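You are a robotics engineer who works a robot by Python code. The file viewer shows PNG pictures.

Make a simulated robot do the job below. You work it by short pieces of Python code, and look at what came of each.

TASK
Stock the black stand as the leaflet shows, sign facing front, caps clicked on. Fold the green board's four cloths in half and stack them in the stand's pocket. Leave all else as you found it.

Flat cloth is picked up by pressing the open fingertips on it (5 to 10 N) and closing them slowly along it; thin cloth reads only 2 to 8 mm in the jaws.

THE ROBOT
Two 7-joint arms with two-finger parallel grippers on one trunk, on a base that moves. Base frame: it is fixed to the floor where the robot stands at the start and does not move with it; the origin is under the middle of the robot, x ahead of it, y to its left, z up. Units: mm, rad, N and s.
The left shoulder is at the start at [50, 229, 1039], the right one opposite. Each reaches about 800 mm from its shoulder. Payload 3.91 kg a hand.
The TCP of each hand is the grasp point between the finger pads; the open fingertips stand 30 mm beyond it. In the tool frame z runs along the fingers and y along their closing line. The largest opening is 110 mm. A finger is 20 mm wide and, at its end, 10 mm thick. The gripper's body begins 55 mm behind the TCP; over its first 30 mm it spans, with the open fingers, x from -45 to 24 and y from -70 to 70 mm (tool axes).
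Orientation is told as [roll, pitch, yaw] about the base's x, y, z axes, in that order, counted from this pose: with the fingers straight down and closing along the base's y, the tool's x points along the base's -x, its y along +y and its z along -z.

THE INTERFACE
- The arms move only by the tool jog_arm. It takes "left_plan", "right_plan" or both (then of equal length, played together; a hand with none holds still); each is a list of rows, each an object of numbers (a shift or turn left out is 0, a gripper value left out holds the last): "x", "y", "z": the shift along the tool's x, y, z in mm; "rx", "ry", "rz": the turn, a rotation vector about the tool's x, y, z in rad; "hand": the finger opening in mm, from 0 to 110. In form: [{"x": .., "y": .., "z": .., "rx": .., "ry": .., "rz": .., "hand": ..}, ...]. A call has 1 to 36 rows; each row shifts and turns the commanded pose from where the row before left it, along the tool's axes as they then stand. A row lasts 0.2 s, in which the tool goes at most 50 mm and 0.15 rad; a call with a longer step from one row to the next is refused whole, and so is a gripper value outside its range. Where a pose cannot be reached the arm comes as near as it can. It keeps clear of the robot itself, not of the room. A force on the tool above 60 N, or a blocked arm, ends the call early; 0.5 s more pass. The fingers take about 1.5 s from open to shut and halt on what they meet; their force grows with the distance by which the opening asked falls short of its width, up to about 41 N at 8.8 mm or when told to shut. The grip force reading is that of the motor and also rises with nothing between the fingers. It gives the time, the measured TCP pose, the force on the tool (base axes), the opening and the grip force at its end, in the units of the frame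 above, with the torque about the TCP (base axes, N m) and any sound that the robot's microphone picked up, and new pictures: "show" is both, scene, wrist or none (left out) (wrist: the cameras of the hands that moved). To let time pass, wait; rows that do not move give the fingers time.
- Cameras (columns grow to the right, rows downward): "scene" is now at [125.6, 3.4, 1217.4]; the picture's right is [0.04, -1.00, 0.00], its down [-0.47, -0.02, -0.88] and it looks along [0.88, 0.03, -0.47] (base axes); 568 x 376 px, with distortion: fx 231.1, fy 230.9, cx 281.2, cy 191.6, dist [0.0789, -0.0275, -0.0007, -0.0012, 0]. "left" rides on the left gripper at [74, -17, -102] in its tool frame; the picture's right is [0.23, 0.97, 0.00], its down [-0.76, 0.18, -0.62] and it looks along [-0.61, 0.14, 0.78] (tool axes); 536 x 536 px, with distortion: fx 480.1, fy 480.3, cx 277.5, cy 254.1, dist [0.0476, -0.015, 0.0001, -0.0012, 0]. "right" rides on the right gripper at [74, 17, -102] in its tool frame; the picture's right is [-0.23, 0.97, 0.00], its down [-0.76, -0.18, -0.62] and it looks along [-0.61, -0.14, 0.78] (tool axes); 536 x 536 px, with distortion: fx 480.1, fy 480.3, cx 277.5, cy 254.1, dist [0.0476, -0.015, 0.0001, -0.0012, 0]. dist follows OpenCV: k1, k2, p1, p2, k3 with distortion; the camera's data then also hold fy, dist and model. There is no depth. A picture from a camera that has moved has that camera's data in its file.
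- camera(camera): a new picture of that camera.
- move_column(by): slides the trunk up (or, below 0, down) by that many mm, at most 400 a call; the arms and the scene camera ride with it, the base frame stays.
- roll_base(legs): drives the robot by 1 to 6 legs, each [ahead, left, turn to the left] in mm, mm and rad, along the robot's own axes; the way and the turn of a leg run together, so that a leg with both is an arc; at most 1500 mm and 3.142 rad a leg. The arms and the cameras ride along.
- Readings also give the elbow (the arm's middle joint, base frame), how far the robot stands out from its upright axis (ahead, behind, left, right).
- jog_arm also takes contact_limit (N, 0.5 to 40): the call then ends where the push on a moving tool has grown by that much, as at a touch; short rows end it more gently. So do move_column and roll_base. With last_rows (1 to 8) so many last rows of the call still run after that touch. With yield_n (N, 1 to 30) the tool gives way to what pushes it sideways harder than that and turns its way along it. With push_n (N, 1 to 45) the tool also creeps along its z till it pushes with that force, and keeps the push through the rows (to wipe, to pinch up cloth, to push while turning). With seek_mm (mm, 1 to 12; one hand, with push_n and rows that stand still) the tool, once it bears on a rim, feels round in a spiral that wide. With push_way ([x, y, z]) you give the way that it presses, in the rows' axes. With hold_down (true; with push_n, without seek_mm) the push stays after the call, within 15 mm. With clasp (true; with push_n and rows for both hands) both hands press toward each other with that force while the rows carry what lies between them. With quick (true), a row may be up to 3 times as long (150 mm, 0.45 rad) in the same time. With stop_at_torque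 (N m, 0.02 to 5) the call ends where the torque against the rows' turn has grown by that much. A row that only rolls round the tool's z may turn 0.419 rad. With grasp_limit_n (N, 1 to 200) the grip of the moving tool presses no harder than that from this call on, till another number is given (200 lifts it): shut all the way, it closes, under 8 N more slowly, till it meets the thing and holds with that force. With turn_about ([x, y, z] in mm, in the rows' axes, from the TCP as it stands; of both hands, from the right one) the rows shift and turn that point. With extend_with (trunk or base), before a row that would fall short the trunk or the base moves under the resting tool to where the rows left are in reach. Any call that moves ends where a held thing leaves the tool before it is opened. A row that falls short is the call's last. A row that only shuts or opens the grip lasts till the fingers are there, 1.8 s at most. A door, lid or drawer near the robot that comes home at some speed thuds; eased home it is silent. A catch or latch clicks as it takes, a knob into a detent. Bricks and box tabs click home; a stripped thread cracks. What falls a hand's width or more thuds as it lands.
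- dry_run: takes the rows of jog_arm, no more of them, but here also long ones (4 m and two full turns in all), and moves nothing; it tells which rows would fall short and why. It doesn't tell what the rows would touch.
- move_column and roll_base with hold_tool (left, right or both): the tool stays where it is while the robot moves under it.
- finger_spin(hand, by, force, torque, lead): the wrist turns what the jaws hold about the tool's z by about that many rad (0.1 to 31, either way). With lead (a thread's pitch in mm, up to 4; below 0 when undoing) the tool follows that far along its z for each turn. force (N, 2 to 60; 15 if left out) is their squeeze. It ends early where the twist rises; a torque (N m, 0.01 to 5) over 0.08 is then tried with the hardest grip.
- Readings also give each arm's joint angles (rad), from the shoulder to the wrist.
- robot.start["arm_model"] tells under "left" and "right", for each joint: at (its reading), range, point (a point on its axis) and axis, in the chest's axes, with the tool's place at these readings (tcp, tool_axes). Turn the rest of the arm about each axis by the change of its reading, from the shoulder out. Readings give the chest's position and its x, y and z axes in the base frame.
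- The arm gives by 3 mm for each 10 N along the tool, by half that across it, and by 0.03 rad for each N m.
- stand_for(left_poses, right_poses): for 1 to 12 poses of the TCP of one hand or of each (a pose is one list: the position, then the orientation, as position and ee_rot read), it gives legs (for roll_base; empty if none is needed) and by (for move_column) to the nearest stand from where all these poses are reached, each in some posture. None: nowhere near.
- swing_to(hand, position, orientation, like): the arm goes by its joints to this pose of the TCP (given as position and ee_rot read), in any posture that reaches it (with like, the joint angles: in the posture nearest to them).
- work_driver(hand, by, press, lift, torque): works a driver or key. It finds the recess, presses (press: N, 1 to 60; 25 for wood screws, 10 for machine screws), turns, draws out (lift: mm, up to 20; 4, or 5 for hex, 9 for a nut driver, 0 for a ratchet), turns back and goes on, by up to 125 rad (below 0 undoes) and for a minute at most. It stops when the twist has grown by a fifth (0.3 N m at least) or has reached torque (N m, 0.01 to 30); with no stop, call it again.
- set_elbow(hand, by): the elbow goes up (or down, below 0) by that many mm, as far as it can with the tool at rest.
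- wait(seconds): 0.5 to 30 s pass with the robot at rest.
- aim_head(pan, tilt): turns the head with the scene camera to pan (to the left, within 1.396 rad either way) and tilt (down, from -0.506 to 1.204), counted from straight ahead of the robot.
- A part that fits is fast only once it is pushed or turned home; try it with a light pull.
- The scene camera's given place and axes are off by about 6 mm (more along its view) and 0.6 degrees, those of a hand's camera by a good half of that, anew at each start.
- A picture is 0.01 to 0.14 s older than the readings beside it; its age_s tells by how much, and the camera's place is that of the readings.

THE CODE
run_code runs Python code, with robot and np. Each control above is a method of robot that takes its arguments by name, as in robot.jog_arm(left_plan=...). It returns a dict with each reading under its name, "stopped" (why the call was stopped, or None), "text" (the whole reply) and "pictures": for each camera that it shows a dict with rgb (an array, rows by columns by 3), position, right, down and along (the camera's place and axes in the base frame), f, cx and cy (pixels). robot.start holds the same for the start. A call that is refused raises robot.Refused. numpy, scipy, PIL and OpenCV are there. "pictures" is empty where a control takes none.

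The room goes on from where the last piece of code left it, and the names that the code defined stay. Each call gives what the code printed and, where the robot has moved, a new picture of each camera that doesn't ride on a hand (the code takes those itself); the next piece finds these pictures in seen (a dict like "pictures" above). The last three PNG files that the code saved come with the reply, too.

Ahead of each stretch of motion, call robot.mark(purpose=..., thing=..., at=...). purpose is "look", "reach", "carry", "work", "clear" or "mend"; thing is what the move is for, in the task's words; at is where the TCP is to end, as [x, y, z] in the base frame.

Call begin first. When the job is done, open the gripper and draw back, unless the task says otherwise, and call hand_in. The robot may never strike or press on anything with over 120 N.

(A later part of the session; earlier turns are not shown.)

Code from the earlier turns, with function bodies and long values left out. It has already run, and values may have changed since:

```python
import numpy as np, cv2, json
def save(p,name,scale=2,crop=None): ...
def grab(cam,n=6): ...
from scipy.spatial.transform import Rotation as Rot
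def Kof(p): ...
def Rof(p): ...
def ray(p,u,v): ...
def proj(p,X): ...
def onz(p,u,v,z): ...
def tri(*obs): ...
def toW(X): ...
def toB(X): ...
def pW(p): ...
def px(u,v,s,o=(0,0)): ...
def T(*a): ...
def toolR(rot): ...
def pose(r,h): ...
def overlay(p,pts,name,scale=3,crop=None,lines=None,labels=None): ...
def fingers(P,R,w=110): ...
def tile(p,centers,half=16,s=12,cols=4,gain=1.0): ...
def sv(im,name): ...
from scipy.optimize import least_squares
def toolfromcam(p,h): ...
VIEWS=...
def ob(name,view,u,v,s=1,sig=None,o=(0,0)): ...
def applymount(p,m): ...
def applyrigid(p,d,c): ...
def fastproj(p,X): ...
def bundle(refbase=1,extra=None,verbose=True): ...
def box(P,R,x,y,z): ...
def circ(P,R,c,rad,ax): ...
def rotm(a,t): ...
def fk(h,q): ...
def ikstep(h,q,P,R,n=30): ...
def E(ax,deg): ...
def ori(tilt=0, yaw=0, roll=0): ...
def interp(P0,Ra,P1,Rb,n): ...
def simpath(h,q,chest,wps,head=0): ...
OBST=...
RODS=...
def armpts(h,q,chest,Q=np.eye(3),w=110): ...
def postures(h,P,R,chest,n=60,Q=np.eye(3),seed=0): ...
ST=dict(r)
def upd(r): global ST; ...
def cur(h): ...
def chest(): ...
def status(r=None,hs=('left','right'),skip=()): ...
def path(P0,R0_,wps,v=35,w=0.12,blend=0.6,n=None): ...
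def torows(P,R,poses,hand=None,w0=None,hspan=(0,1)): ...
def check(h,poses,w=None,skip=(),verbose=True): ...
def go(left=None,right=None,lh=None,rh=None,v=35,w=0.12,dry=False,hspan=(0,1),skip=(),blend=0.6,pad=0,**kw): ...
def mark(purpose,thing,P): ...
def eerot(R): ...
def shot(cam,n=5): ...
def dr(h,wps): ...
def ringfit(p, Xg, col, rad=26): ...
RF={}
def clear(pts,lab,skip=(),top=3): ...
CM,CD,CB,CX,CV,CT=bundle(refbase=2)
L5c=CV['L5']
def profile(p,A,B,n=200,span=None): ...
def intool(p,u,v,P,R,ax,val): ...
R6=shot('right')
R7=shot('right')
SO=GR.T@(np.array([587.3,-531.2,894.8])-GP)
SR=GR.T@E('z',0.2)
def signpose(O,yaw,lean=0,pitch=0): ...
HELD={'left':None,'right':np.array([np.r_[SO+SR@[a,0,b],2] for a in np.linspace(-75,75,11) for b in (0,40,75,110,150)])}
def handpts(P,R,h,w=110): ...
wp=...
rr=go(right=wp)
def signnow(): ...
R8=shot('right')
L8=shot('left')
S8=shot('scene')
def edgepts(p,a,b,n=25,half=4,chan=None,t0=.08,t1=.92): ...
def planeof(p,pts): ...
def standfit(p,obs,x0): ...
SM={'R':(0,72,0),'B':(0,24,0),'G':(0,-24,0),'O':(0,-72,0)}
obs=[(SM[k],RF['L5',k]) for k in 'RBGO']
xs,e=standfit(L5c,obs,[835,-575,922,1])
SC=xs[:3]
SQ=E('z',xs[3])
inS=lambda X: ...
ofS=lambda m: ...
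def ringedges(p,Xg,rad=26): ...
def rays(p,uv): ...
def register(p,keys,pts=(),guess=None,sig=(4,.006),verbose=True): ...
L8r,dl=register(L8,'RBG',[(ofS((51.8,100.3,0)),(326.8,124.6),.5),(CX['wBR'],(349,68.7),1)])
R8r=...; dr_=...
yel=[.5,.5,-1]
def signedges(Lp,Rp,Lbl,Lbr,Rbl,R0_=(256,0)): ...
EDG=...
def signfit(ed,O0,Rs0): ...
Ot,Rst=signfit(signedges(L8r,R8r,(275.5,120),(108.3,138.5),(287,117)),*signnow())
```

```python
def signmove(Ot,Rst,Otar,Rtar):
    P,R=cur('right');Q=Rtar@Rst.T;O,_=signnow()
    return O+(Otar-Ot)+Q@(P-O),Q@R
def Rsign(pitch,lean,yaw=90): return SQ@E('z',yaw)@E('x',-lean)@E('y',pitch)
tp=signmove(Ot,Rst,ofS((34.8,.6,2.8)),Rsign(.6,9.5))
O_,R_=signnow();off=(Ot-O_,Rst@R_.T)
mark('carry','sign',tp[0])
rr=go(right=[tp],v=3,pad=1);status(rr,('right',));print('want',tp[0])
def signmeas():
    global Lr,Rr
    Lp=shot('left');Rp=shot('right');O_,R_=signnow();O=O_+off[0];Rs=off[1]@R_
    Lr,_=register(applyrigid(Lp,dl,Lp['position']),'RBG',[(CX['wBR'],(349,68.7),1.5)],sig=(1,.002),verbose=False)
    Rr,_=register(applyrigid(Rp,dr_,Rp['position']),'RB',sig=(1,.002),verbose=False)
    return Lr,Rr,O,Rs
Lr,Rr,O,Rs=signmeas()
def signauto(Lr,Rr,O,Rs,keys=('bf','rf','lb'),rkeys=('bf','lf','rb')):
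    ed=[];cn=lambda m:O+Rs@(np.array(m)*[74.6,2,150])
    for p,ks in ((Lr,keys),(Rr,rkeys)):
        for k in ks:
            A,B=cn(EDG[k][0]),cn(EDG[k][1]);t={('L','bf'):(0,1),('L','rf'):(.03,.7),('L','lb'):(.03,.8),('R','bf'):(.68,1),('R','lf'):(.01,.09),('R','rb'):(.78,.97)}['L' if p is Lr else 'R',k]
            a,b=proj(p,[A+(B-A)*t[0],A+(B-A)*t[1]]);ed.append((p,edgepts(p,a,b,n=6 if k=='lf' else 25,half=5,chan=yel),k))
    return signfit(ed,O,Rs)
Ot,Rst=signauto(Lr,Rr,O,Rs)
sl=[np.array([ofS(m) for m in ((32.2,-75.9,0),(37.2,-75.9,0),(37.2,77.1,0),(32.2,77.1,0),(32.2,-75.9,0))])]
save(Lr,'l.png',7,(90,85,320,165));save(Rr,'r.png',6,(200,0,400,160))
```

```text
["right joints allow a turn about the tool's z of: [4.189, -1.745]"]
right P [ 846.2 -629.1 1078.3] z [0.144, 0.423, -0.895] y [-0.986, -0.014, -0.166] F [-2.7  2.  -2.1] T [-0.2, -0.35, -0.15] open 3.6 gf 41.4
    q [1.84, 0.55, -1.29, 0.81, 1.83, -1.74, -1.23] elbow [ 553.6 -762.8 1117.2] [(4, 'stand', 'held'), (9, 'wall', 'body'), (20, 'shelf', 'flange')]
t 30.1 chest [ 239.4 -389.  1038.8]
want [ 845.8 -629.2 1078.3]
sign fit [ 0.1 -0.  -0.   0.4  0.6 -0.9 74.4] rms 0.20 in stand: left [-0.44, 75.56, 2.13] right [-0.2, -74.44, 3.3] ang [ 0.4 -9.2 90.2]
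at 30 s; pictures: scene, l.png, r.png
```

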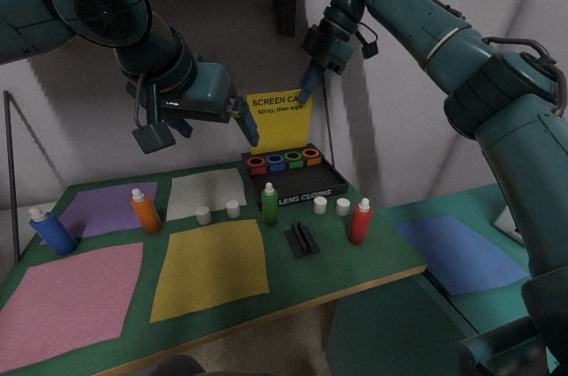

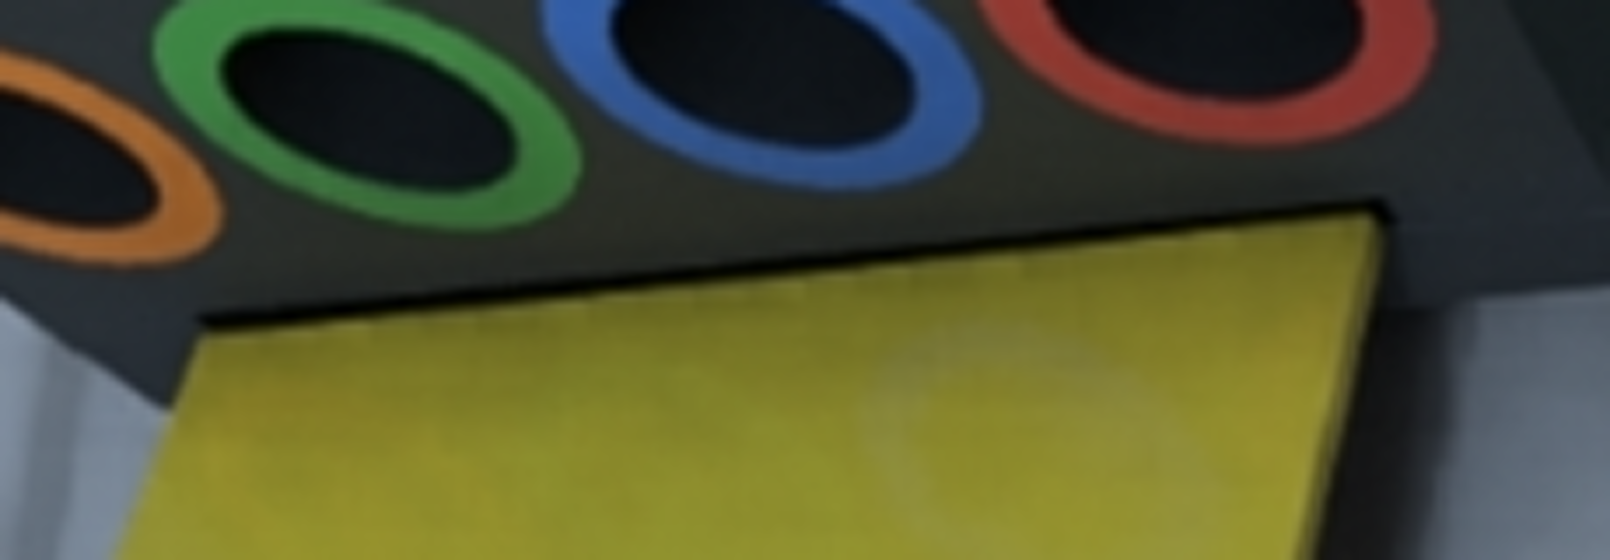

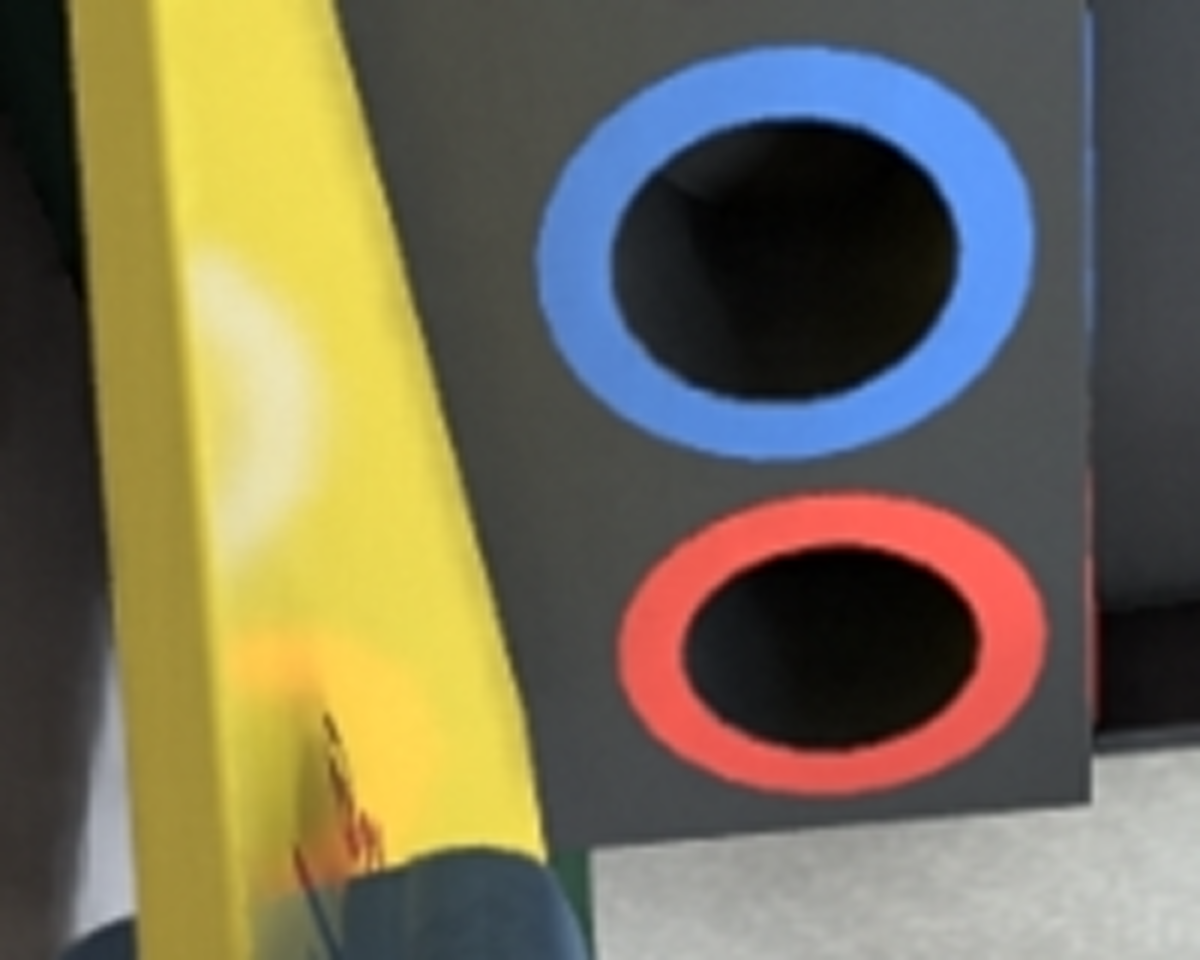

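```python
for nm,p in (('before',R8r),('now',Rr)):
    X,c=profile(p,ofS((26,55,0)),ofS((36,55,0)),41,[SQ@[0,t,0] for t in np.linspace(-15,15,30)])
    print(nm,'R',np.round(c[:,0]).astype(int).tolist());print(nm,'B',np.round(c[:,2]).astype(int).tolist())
print(inS(Rr['position']),inS(Lr['position']))
```

```text
before R [67, 67, 67, 67, 67, 67, 67, 67, 67, 67, 67, 67, 67, 67, 67, 66, 65, 66, 72, 88, 116, 151, 184, 204, 213, 215, 215, 216, 217, 218, 220, 222, 224, 225, 226, 227, 227, 227, 227, 227, 227]
before B [69, 69, 69, 69, 69, 69, 70, 70, 70, 70, 70, 70, 70, 69, 67, 64, 58, 51, 46, 49, 60, 78, 93, 99, 95, 89, 83, 80, 79, 78, 79, 80, 80, 81, 81, 81, 81, 81, 81, 81, 81]
now R [71, 71, 70, 70, 69, 69, 68, 68, 68, 67, 67, 67, 67, 66, 66, 66, 66, 65, 65, 65, 65, 65, 64, 63, 64, 73, 93, 125, 161, 190, 205, 211, 212, 213, 215, 218, 221, 224, 227, 230, 232]
now B [68, 68, 67, 67, 67, 66, 66, 66, 65, 65, 65, 64, 64, 64, 64, 64, 64, 63, 63, 63, 62, 60, 56, 50, 43, 40, 46, 61, 80, 93, 96, 91, 84, 81, 79, 79, 80, 81, 83, 84, 84]
[ -19.8 -158.8  208.3] [-239.3  211.3  182.1]
at 30 s; pictures: none, as the robot has not moved
```

```python
O_,R_=signnow();off=(Ot-O_,Rst@R_.T)
P,R=cur('right');F0=toW(ST['right_contact_force']);T0=toW(ST['right_wrist_torque'])
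a=P+[0.75,-0.4,-1];b=P+[0.85,-0.5,-8]
mark('carry','sign',b)
rr=go(right=[(a,R,1),(b,R,1.5)],pad=2,contact_limit=3,blend=0.2);status(rr,('right',))
print('dF',toW(ST['right_contact_force'])-F0,'dT',np.round(toW(ST['right_wrist_torque'])-T0,2).tolist(),'moved',cur('right')[0]-P)
Lr,Rr,O,Rs=signmeas();print('expected',inS(O+Rs@[75,0,0]),inS(O+Rs@[-75,0,0]))
save(Lr,'l.png',7,(90,85,320,165));save(Rr,'r.png',6,(200,0,400,160))
```

```text
["right joints allow a turn about the tool's z of: [4.189, -1.745]"]
right P [ 846.3 -629.4 1070.5] z [0.148, 0.422, -0.895] y [-0.985, -0.015, -0.17] F [ 1.1  0.5 -0.1] T [-0.1, -0.2, -0.03] open 3.6 gf 40.4
    q [1.82, 0.56, -1.29, 0.85, 1.83, -1.73, -1.22] elbow [ 552.5 -766.7 1111.9] [(-5, 'stand', 'held'), (9, 'wall', 'body'), (24, 'shelf', 'flange')]
t 32.9 chest [ 239.6 -388.9 1038.8]
dF [ 3.8 -1.5  2. ] dT [0.1, 0.15, 0.12] moved [ 0.1 -0.3 -7.8]
expected [35.1 75.6 -5.8] [ 35.3 -74.4  -4.4]
at 33 s; pictures: scene, l.png, r.png
```

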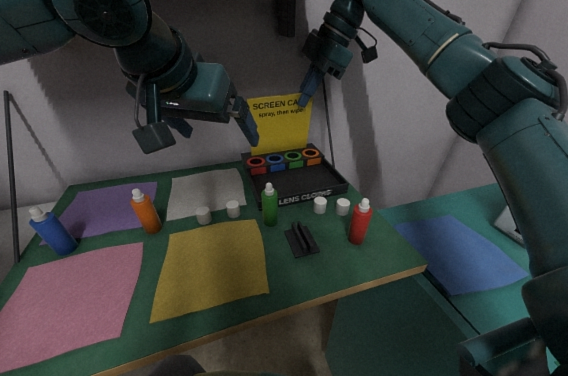

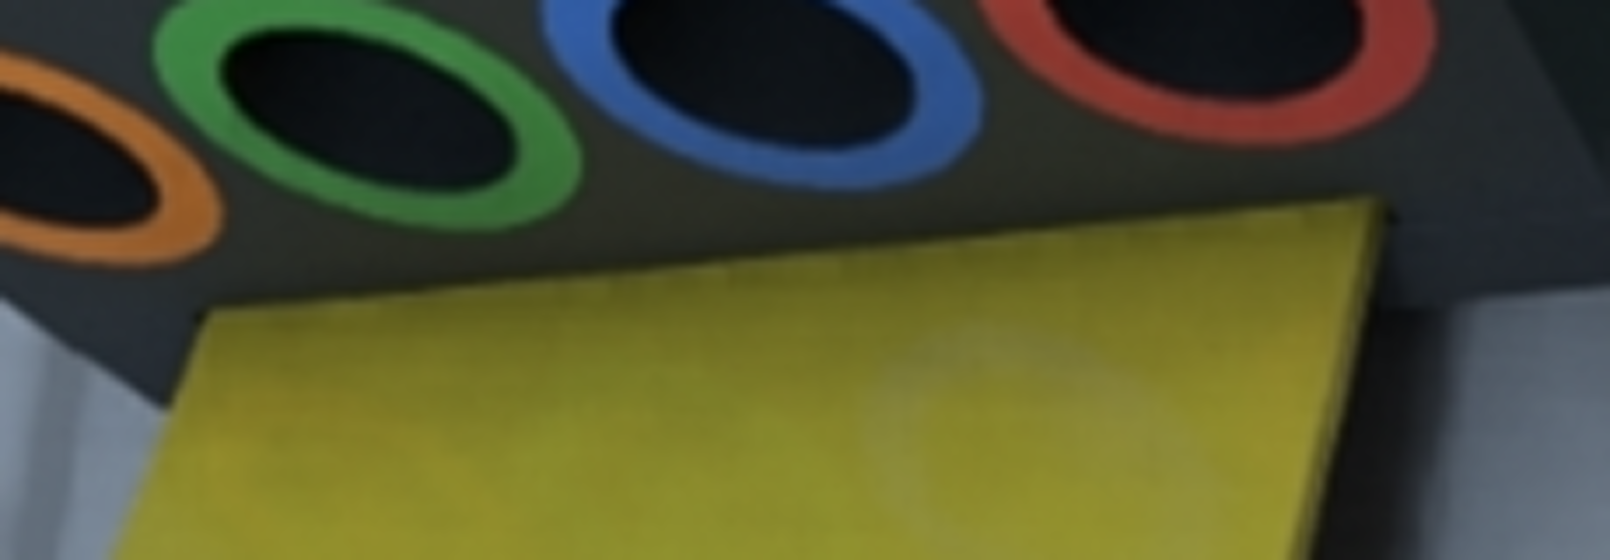

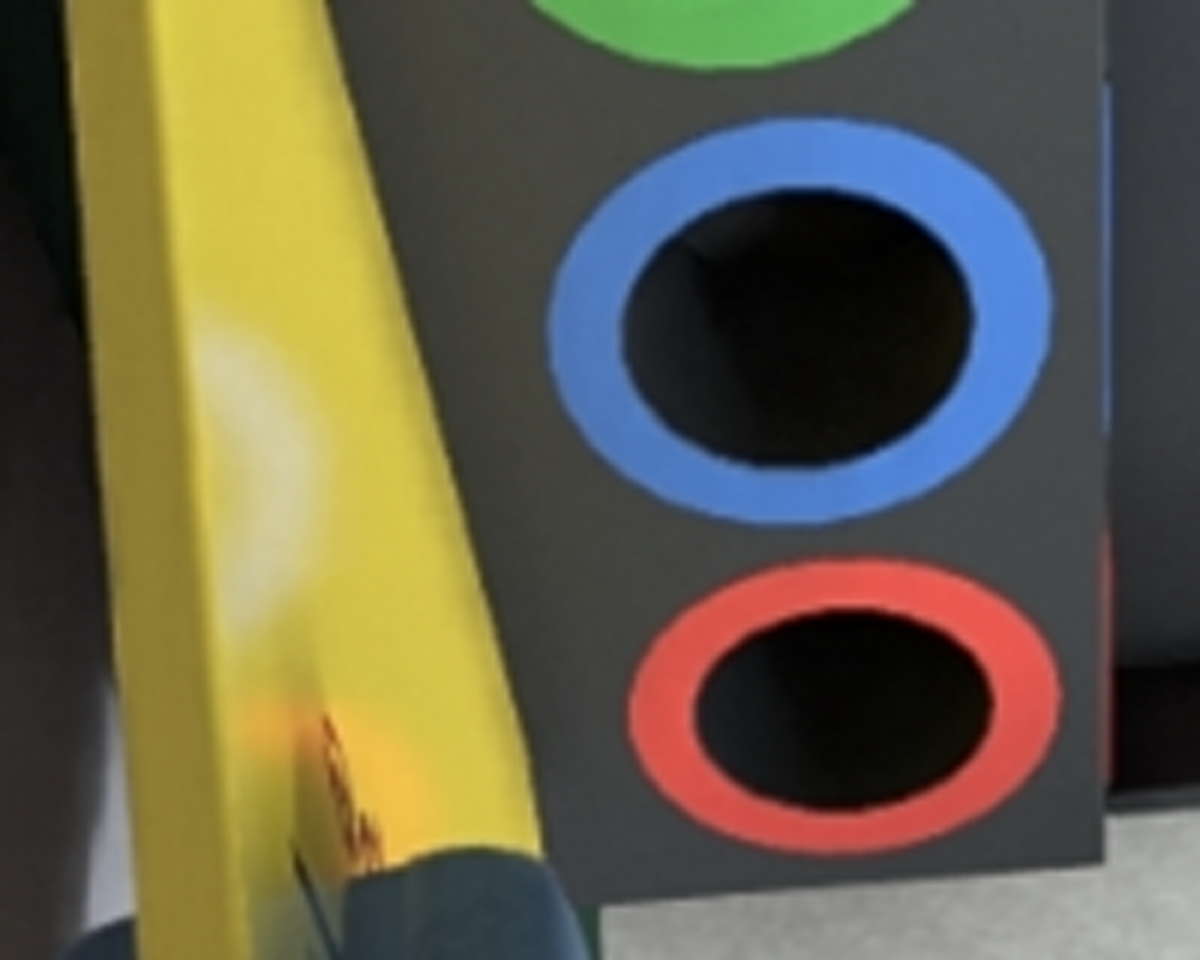

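```python
def rectify(p,O,Rs,y=2,xr=(80,-80),zr=(160,-15),res=.5):
    xs=np.arange(xr[0],xr[1],-res);zs=np.arange(zr[0],zr[1],-res);X,Z=np.meshgrid(xs,zs)
    uv=proj(p,O+np.c_[X.ravel(),np.full(X.size,y),Z.ravel()]@Rs.T).astype(np.float32).reshape(X.shape+(2,))
    return cv2.remap(p['rgb'],uv[...,0],uv[...,1],cv2.INTER_CUBIC)
O8=ofS((34.7-3.39,.6-4.95,8.8));Rs8=Rsign(1.1,9.5,90.3-.15)
A=rectify(L8r,O8,Rs8);B=rectify(Lr,O,Rs)
TA=cv2.cvtColor(A,cv2.COLOR_RGB2GRAY)
def textshift(B,rng=60):
    TB=cv2.cvtColor(B,cv2.COLOR_RGB2GRAY);out=[]
    for x0,x1 in ((45,130),(130,215)):
        t=TA[48:125,x0:x1];m=cv2.matchTemplate(TB[max(0,48-rng):125+rng,x0-20:x1+20],t,cv2.TM_CCOEFF_NORMED);j,i=np.unravel_index(m.argmax(),m.shape)
        out.append(((i-20)*.5,(j-min(48,rng))*.5,round(float(m.max()),2)))
    return out
print('right/down shift mm',textshift(B))
sv(cv2.resize(np.hstack([A,B]),None,fx=2,fy=2),'a.png')
```

```text
right/down shift mm [(np.float64(-0.5), np.float64(-0.5), 0.98), (np.float64(-0.5), np.float64(-0.5), 0.97)]
at 33 s; pictures: a.png
```

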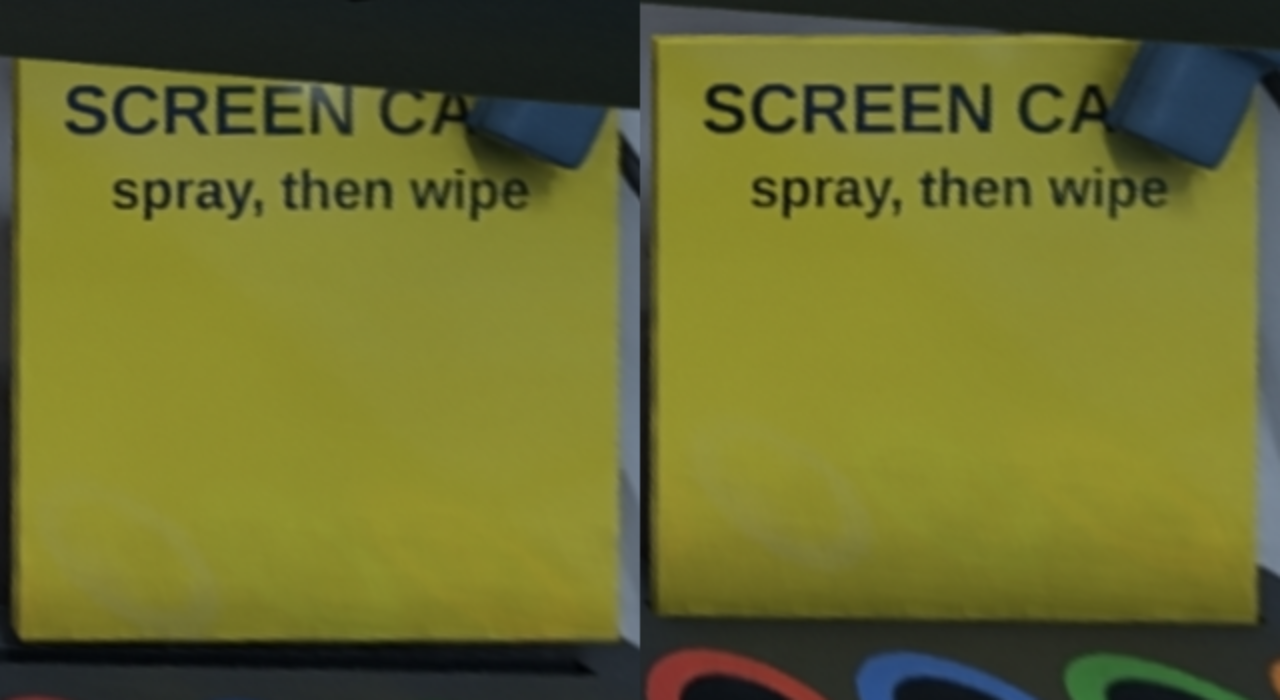

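```python
Ot,Rst=O,Rs
t1=signmove(Ot,Rst,ofS((35.4,.4,-6.3)),Rsign(.1,8.3))
P1,R1_=t1
Rf=off[1].T@Rsign(0,24)@SR.T
tipc=np.array([10,10,30.]);c0=P1+R1_@tipc
tgt=np.array([ofS((31.3,-50,0))[0]-off[0][0],c0[1],c0[2]-2]);Pf=tgt-Rf@tipc
print(t1[0],c0,tgt,Pf,off[0])
HELD['right']=None
check('right',path(*cur('right'),[t1]),w=4);check('right',path(P1,R1_,[(Pf,Rf)],v=3,w=.03),w=20)
mark('work','sign',Pf)
rr=go(right=[t1],v=1.5,w=.01,contact_limit=6);status(rr,('right',))
rr=upd(robot.jog_arm(right_plan=[{'hand':20}]));status(rr,('right',))
Lr,Rr,O,Rs=signmeas();B=rectify(Lr,O,Rs);print('shift',textshift(B))
sv(cv2.resize(np.hstack([A,B]),None,fx=2,fy=2),'a.png');save(Rr,'r.png',2,(0,0,536,370))
```

```text
[ 849.5 -630.6 1069.3] [ 844.3 -627.  1036.8] [ 868.7 -627.  1034.8] [ 864.9 -630.8 1067.5] [-1.2 -2.6 -2.9]
check right 1 rows; ikerr 0.0 [(5, ('wall', 'body')), (27, ('shelf', 'flange')), (34, ('rodR', 'body')), (38, ('brackR', 'body'))] q [1.82, 0.54, -1.29, 0.79, 1.83, -1.74, -1.24] elbow [ 555.9 -760.4 1113.1]
check right 11 rows; ikerr 0.0 [(5, ('wall', 'body')), (27, ('shelf', 'flange')), (34, ('rodR', 'body')), (35, ('brackR', 'body'))] q [1.77, 0.68, -1.26, 1.06, 1.76, -1.48, -1.24] elbow [ 537.3 -797.7 1094. ]
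["right joints allow a turn about the tool's z of: [4.363, -1.745]"]
right P [ 849.4 -631.  1069. ] z [0.131, 0.431, -0.893] y [-0.988, -0.012, -0.151] F [ 1.7  0.3 -0.1] T [0.03, -0.24, -0.01] open 3.6 gf 40.9
    q [1.82, 0.54, -1.29, 0.79, 1.83, -1.74, -1.24] elbow [ 556.4 -760.5 1113. ] [(5, 'wall', 'body'), (28, 'shelf', 'flange'), (33, 'rodR', 'body')]
t 33.8 chest [ 239.6 -388.9 1038.8]
["right joints allow a turn about the tool's z of: [4.363, -1.745]"]
right P [ 849.6 -631.3 1068.9] z [0.124, 0.432, -0.893] y [-0.99, -0.013, -0.143] F [ 0.1 -0.6  0.2] T [0.05, 0.0, 0.01] open 19.7 gf 0.1
    q [1.82, 0.54, -1.29, 0.77, 1.83, -1.75, -1.25] elbow [ 556.8 -758.8 1113.1] [(4, 'wall', 'body'), (29, 'shelf', 'flange'), (32, 'rodR', 'body')]
t 34.4 chest [ 239.4 -389.  1038.9]
shift [(np.float64(-4.0), np.float64(7.0), 0.93), (np.float64(-5.0), np.float64(6.5), 0.89)]
at 34 s; pictures: scene, a.png, r.png
```

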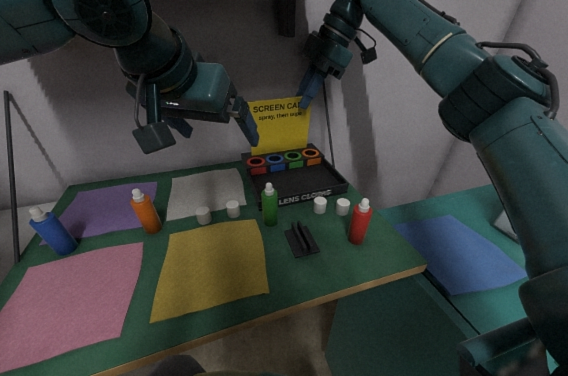

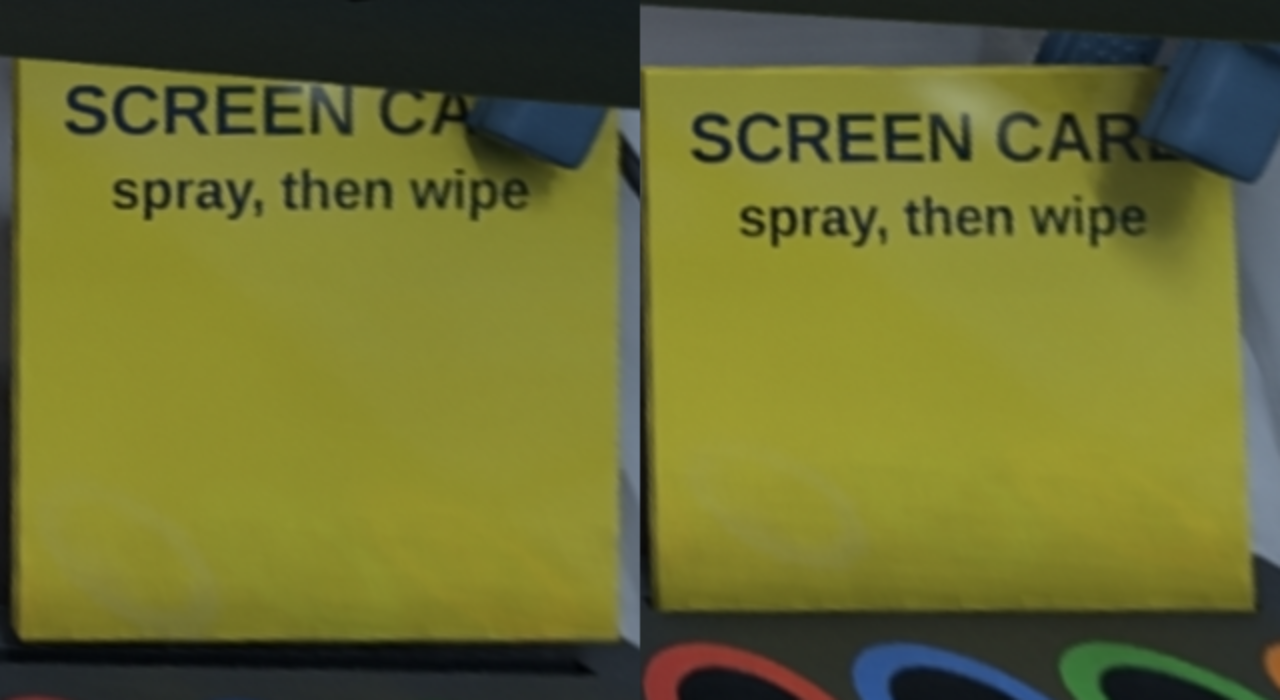

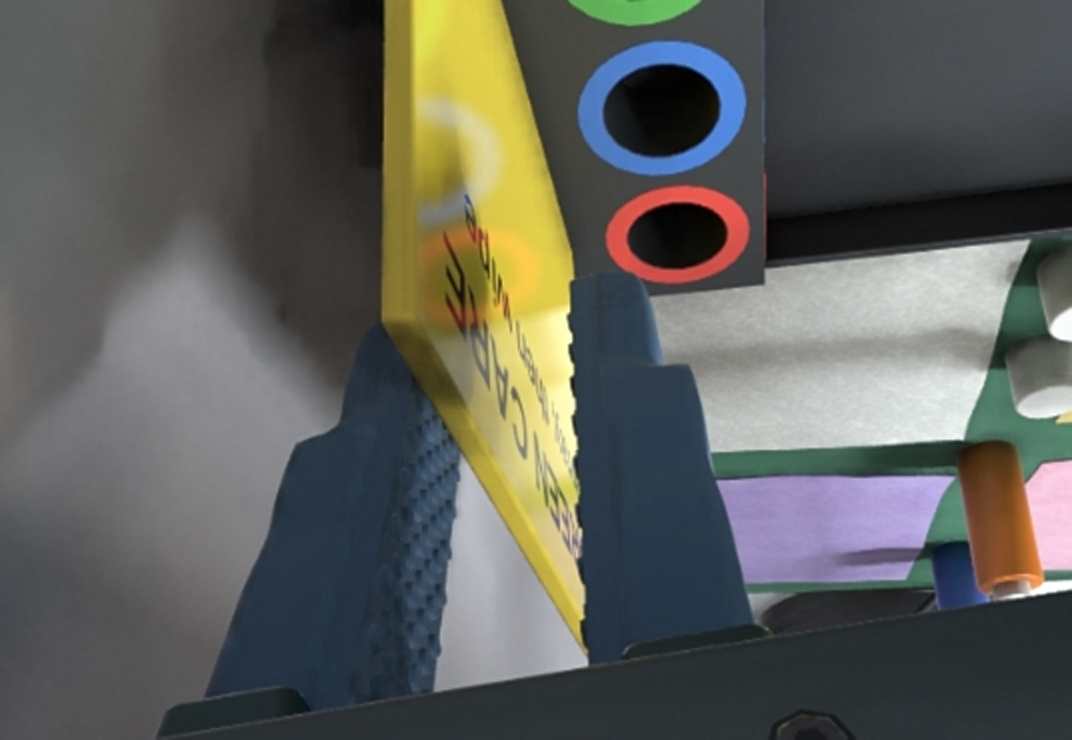

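```python
rr=go(right=[(Pf+[-1,0,-2],Rf)],v=4,w=.04,contact_limit=6);status(rr,('right',))
Lp=shot('left');Lr,_=register(applyrigid(Lp,dl,Lp['position']),'RBG',[(CX['wBR'],(349,68.7),1.5)],sig=(1,.002));Rp=shot('right')
B=rectify(Lr,ofS((35,.6,-20)),Rsign(0,0));print('shift from upright, 20 deep',textshift(B))
sv(cv2.resize(np.hstack([A,B]),None,fx=2,fy=2),'a.png');save(Rp,'r.png',2,(0,0,536,370));save(Lr,'l.png',2.5,(0,0,536,370))
```

```text
["right joints allow a turn about the tool's z of: [4.189, -1.745]"]
right P [ 863.6 -630.5 1065. ] z [0.37, 0.429, -0.824] y [-0.911, -0.007, -0.412] F [ 0.1 -0.  -0.1] T [0.0, 0.01, 0.02] open 19.7 gf 0.0
    q [1.77, 0.69, -1.28, 1.08, 1.77, -1.46, -1.23] elbow [ 535.5 -800.2 1095.1] [(8, 'wall', 'body'), (36, 'shelf', 'wrist'), (37, 'brackR', 'body')]
t 36.6 chest [ 239.4 -388.9 1038.8]
register [-0.2  0.1  0.1  0.1 -0.1  0.1 14.9 21.6] {'R': 96, 'B': 96, 'G': 96} rms 0.24
shift from upright, 20 deep [(np.float64(1.5), np.float64(3.5), 0.98), (np.float64(1.5), np.float64(3.5), 0.92)]
at 37 s; pictures: scene, a.png, r.png, l.png
```

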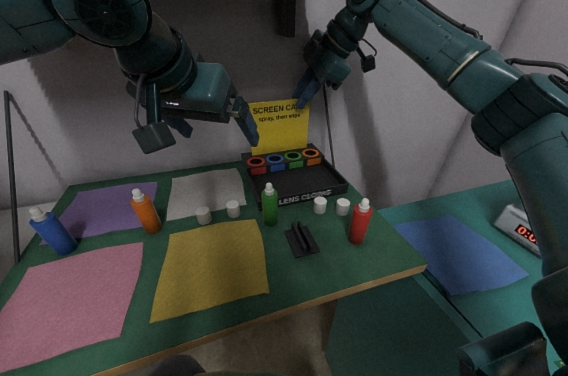

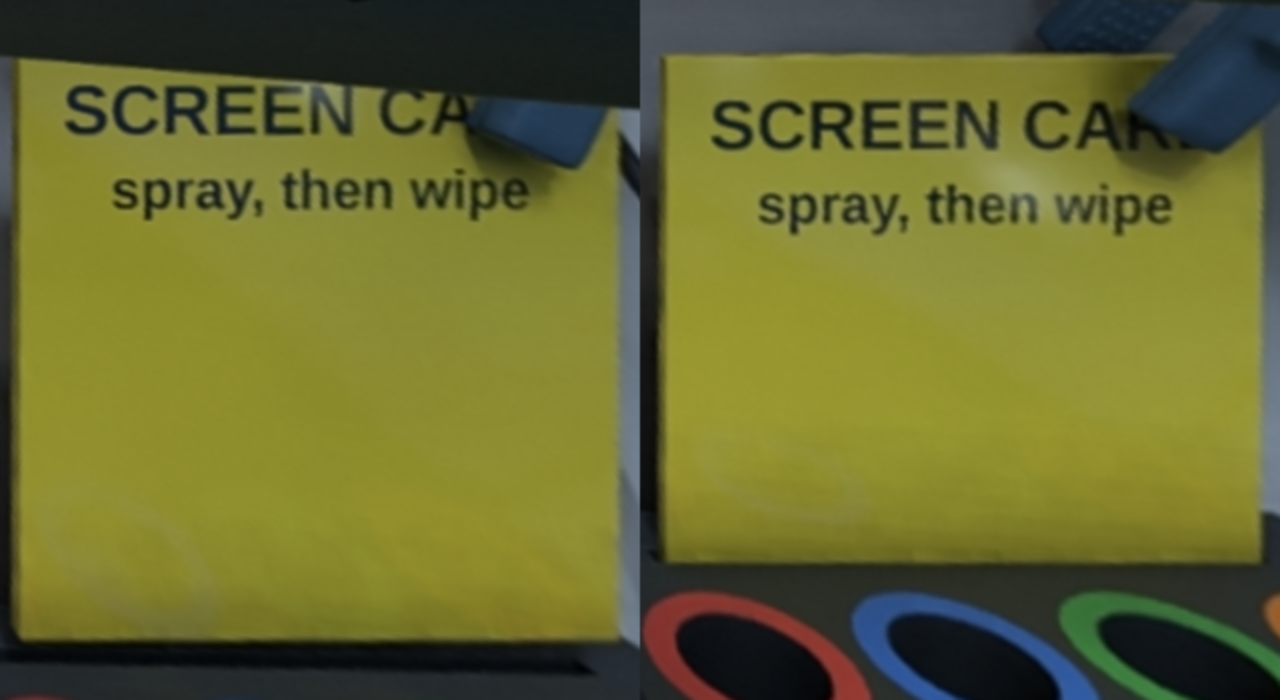

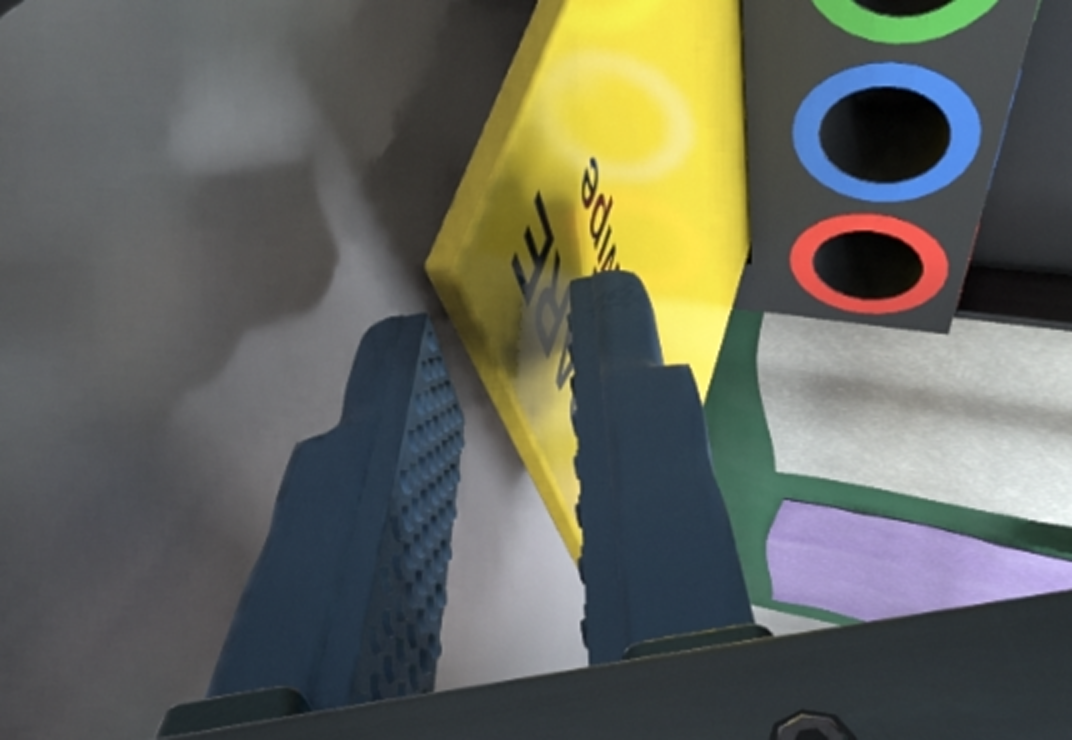

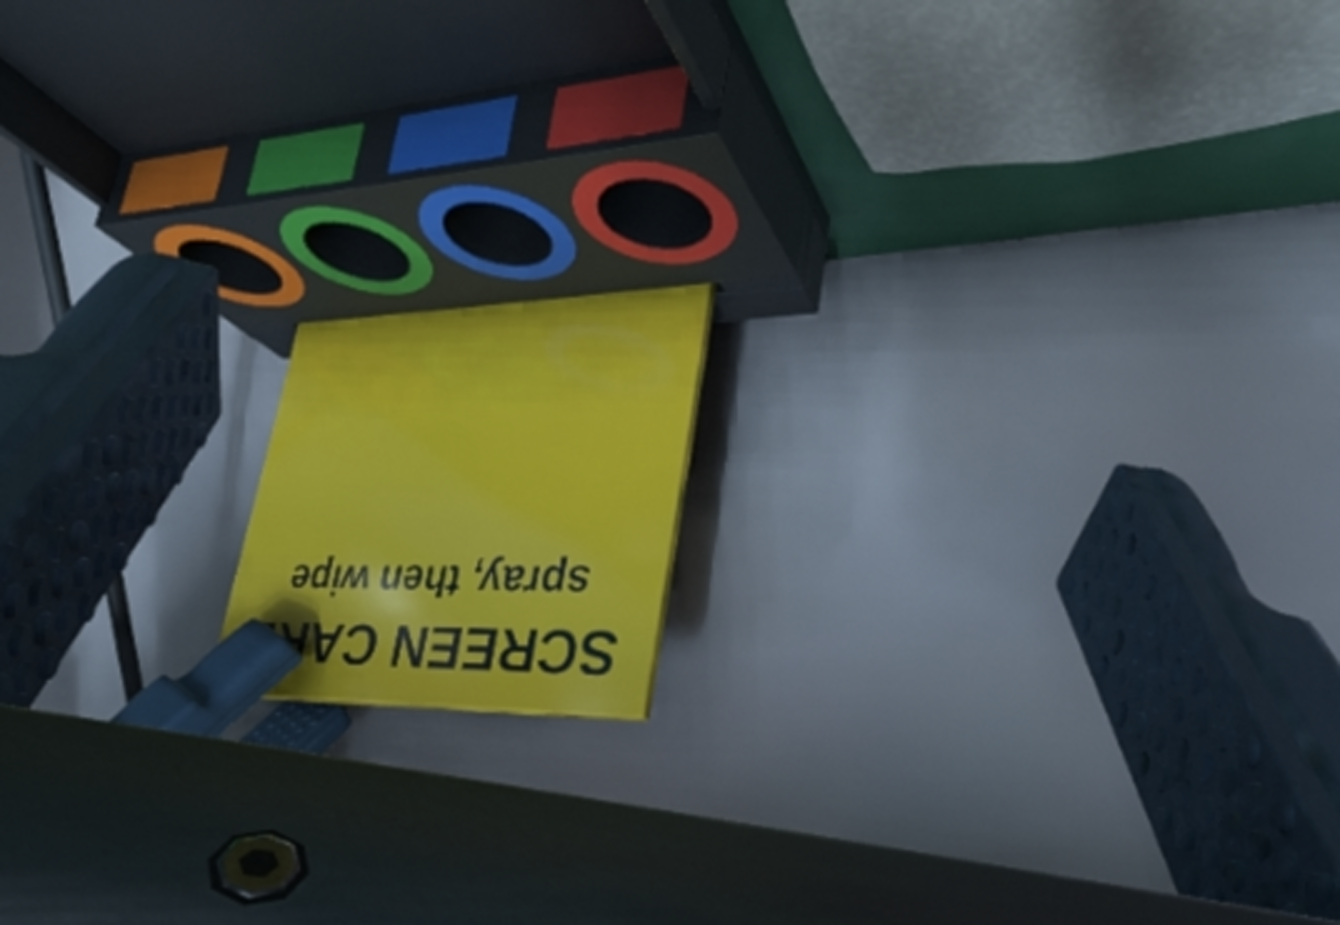

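```python
OBST['sign']=([864,-651,922],[876,-498,1049])
def ring3(C,rad,z,n=40,Rb=np.eye(3)):
    a=np.linspace(0,2*np.pi,n+1);return np.array(C,float)+np.c_[rad*np.cos(a),rad*np.sin(a),np.full(n+1,z)]@Rb.T
VIEWS.update({'R6':(pW({**R6,'position':toB(R6['position']),'right':toB(R6['right']),'down':toB(R6['down']),'along':toB(R6['along'])}),'right',2)});VIEWS.pop('R6')
# register R7 on known points
def regpts(p,pts,sig=(3,.004)):
    def f(x):
        q=applyrigid(p,x*[1,1,1,.001,.001,.001],p['position']);return np.concatenate([x[:3]/sig[0],x[3:]*.001/sig[1]]+[(fastproj(q,np.array(X))-uv)/s for X,uv,s in pts])
    s=least_squares(f,np.zeros(6),loss='soft_l1');print('reg',s.x,np.abs(s.fun[6:]).max().round(1));return applyrigid(p,s.x*[1,1,1,.001,.001,.001],p['position'])
R7r=regpts(R7,[(ofS(SM['R']),px(691,456,2),1),(CX['standFRbot'],px(196,295,2),1),(CX['wBR'],px(776,417,2),1),(CX['cap4'],px(226,226,2),1),(CX['cap2'],px(877,203,2),1),(CX['greentop'],px(715,316,2),1),(CX['redtop'],px(103,205,2),1)])
def bottlelines(C,Rb=np.eye(3),d=(14,68,8.5,74,5.5,86)): return [ring3(C,d[0],0,Rb=Rb),ring3(C,d[0],d[1],Rb=Rb),ring3(C,d[2],d[1],Rb=Rb),ring3(C,d[2],d[3],Rb=Rb),ring3(C,d[4],d[3],Rb=Rb),ring3(C,d[4],d[5],Rb=Rb)]
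def caplines(C,Rb=np.eye(3),d=(12,23)): return [ring3(C,d[0],0,Rb=Rb),ring3(C,d[0],d[1],Rb=Rb)]
B0={k:np.r_[CX[k+'top'][:2],892] for k in ('red','green','blue','orange')}
K0={k:np.r_[CX[k][:2],892] for k in ('cap1','cap2','cap4')};K0['cap3']=np.array([653,-593.5,892])
L=sum([bottlelines(c) for c in B0.values()],[])+sum([caplines(c) for c in K0.values()],[])
overlay(R7r,None,'a.png',5,(290,20,536,180),lines=L);overlay(R7r,None,'b.png',6,(10,0,220,140),lines=L);overlay(CV['R3'],None,'c.png',6,(260,130,400,300),lines=L)
```

```text
reg [ 1.6  1.6  2.6  4.9 -1.6 -5. ] 1.2
at 37 s; pictures: a.png, b.png, c.png
```

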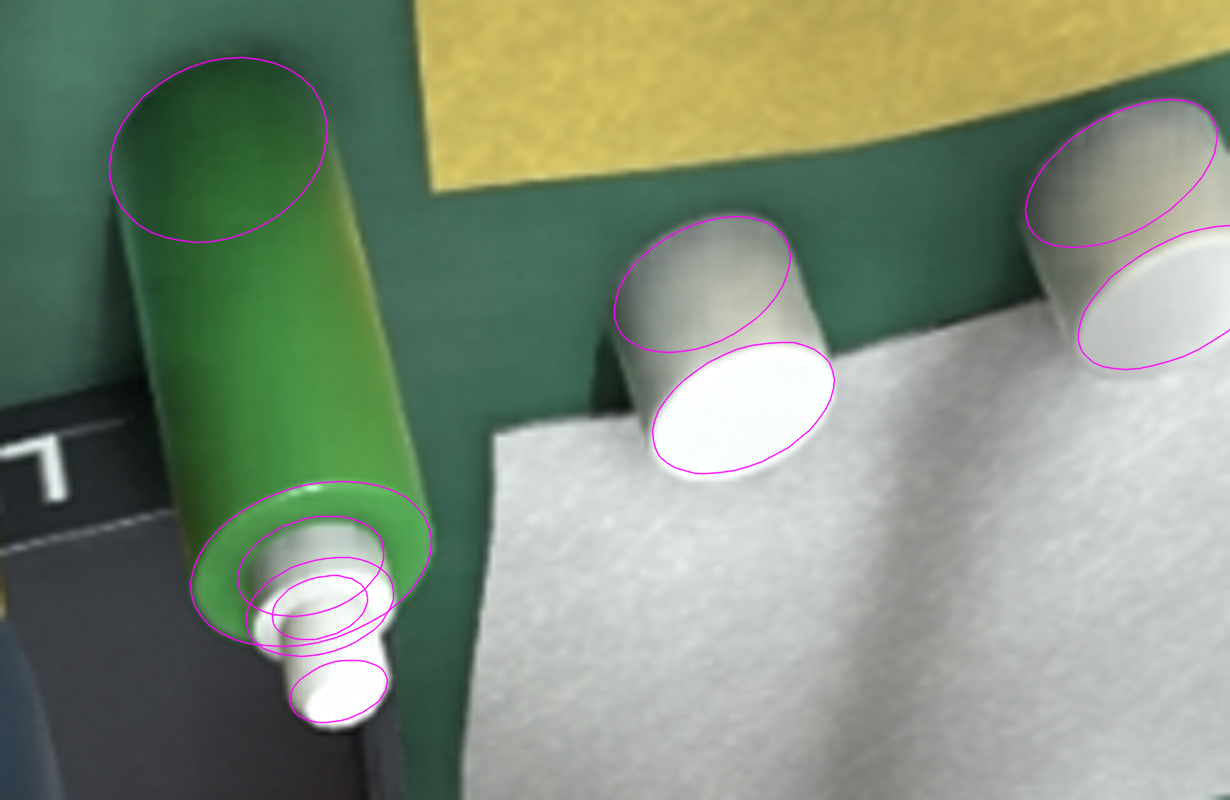

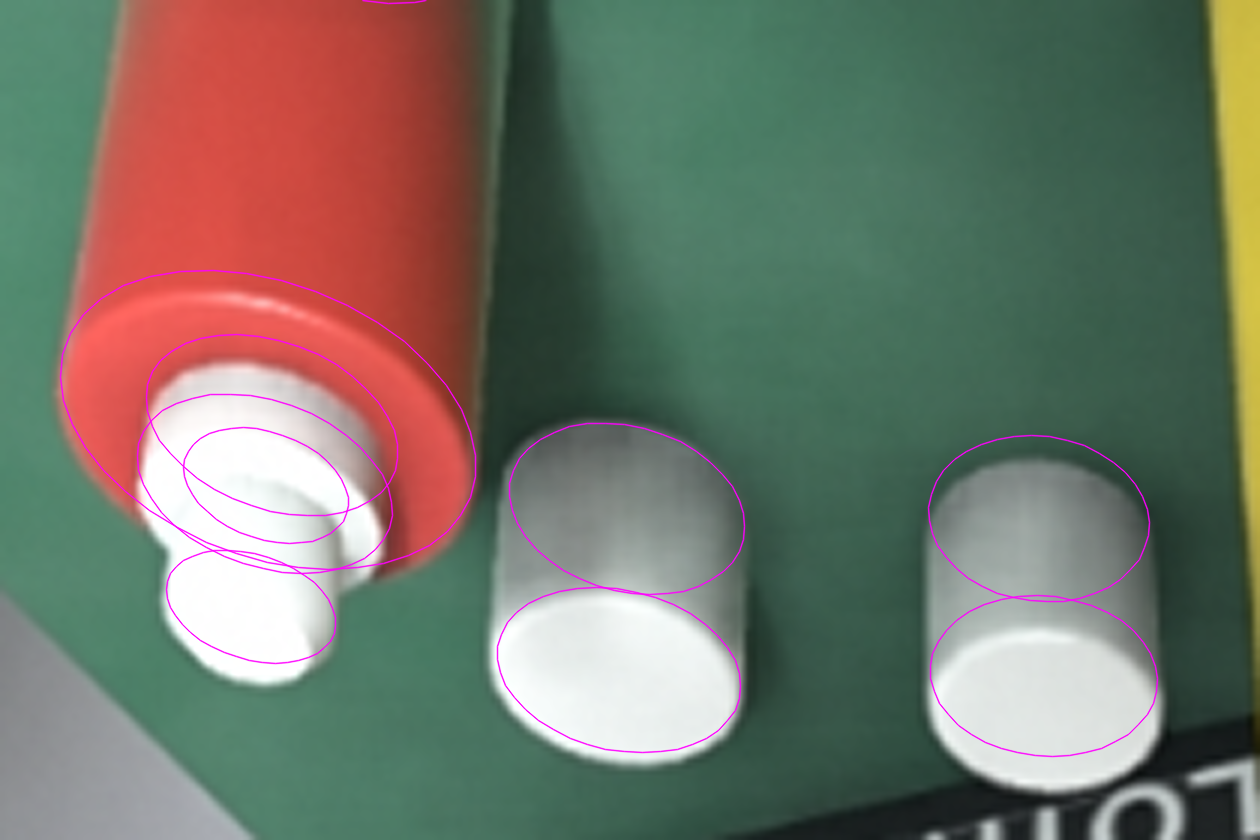

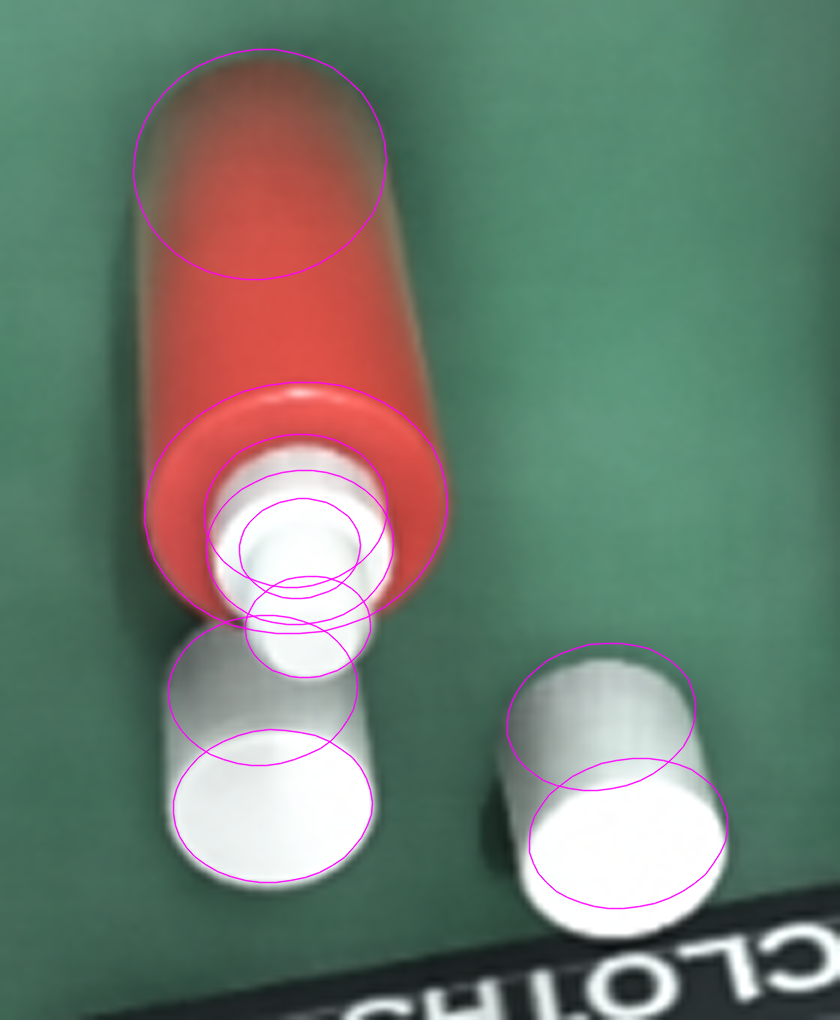

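```python
K0['cap3']=np.array([657,-594,892.])
BD=(14,70,8,78,5.5,88)
for k,c in B0.items(): RODS[k]=(c+[0,0,10],c+[0,0,60],14.5);RODS[k+'N']=(c+[0,0,60],c+[0,0,82],7)
for k,c in K0.items(): RODS[k]=(c+[0,0,5],c+[0,0,13],13)
DT={'left':np.array([-1.5,-1,-1.3]),'right':np.array([1.2,1.4,2.])}   # true - told, typical
def bgrip(h,C,yaw,back=0,tilt=35,hz=55):
    R=ori(tilt,yaw);return np.array(C,float)+[0,0,hz]-DT[h]-R[:,2]*(15+back),R
P,R=cur('right')
RWp=[(P-R[:,2]*34,R,14),(np.array([770,-662,1082.]),ori(30,82,-12)),(np.array([590,-690,1045.]),ori(35,66)),bgrip('right',B0['red'],62,60)+(25,)]
LWp=[(np.array([665,-260,1062.]),ori(36,-18)),bgrip('left',B0['blue'],-8,60)+(25,)]
go(left=LWp,right=RWp,lh=56,rh=56,dry=True,hspan=(.3,1))
check('right',path(*cur('right'),RWp+[bgrip('right',B0['red'],62)]),w=56,skip=('sign',));check('left',path(*cur('left'),LWp+[bgrip('left',B0['blue'],-8)]),w=56)
print(dr('right',RWp+[bgrip('right',B0['red'],62)]))
```

```text
check left 15 rows; ikerr 0.0 [(23, ('blueN', 'finger')), (24, ('fan', 'upper')), (33, ('blue', 'finger')), (41, ('shelf', 'flange')), (42, ('fan', 'body'))] q [1.87, 1.19, -1.39, 2.3, 1.45, -1.49, 0.99] elbow [ 414.8  120.8 1082. ]
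check right 15 rows; ikerr 0.0 [(-1, ('wall', 'finger')), (7, ('device', 'upper')), (17, ('sign', 'finger')), (30, ('redN', 'finger')), (31, ('shelf', 'flange'))] q [1.73, 1.67, -1.21, 2.34, 2.14, -1.37, -0.33] elbow [ 277.4 -928.1 1043.8]
every row is in reach
check right 17 rows; ikerr 0.0 [(-1, ('wall', 'finger')), (7, ('device', 'upper')), (13, ('red', 'finger')), (20, ('redN', 'finger')), (31, ('shelf', 'flange'))] q [1.63, 1.61, -1.31, 2.41, 1.97, -1.19, -0.27] elbow [ 298.4 -928.2 1044.4]
check left 13 rows; ikerr 0.0 [(12, ('blue', 'finger')), (19, ('blueN', 'finger')), (25, ('fan', 'upper')), (29, ('rodL', 'finger')), (39, ('fan', 'body'))] q [1.75, 1.15, -1.48, 2.25, 1.28, -1.38, 0.99] elbow [ 430.7  115.1 1067.1]
every row is in reach
at 37 s; pictures: scene
```

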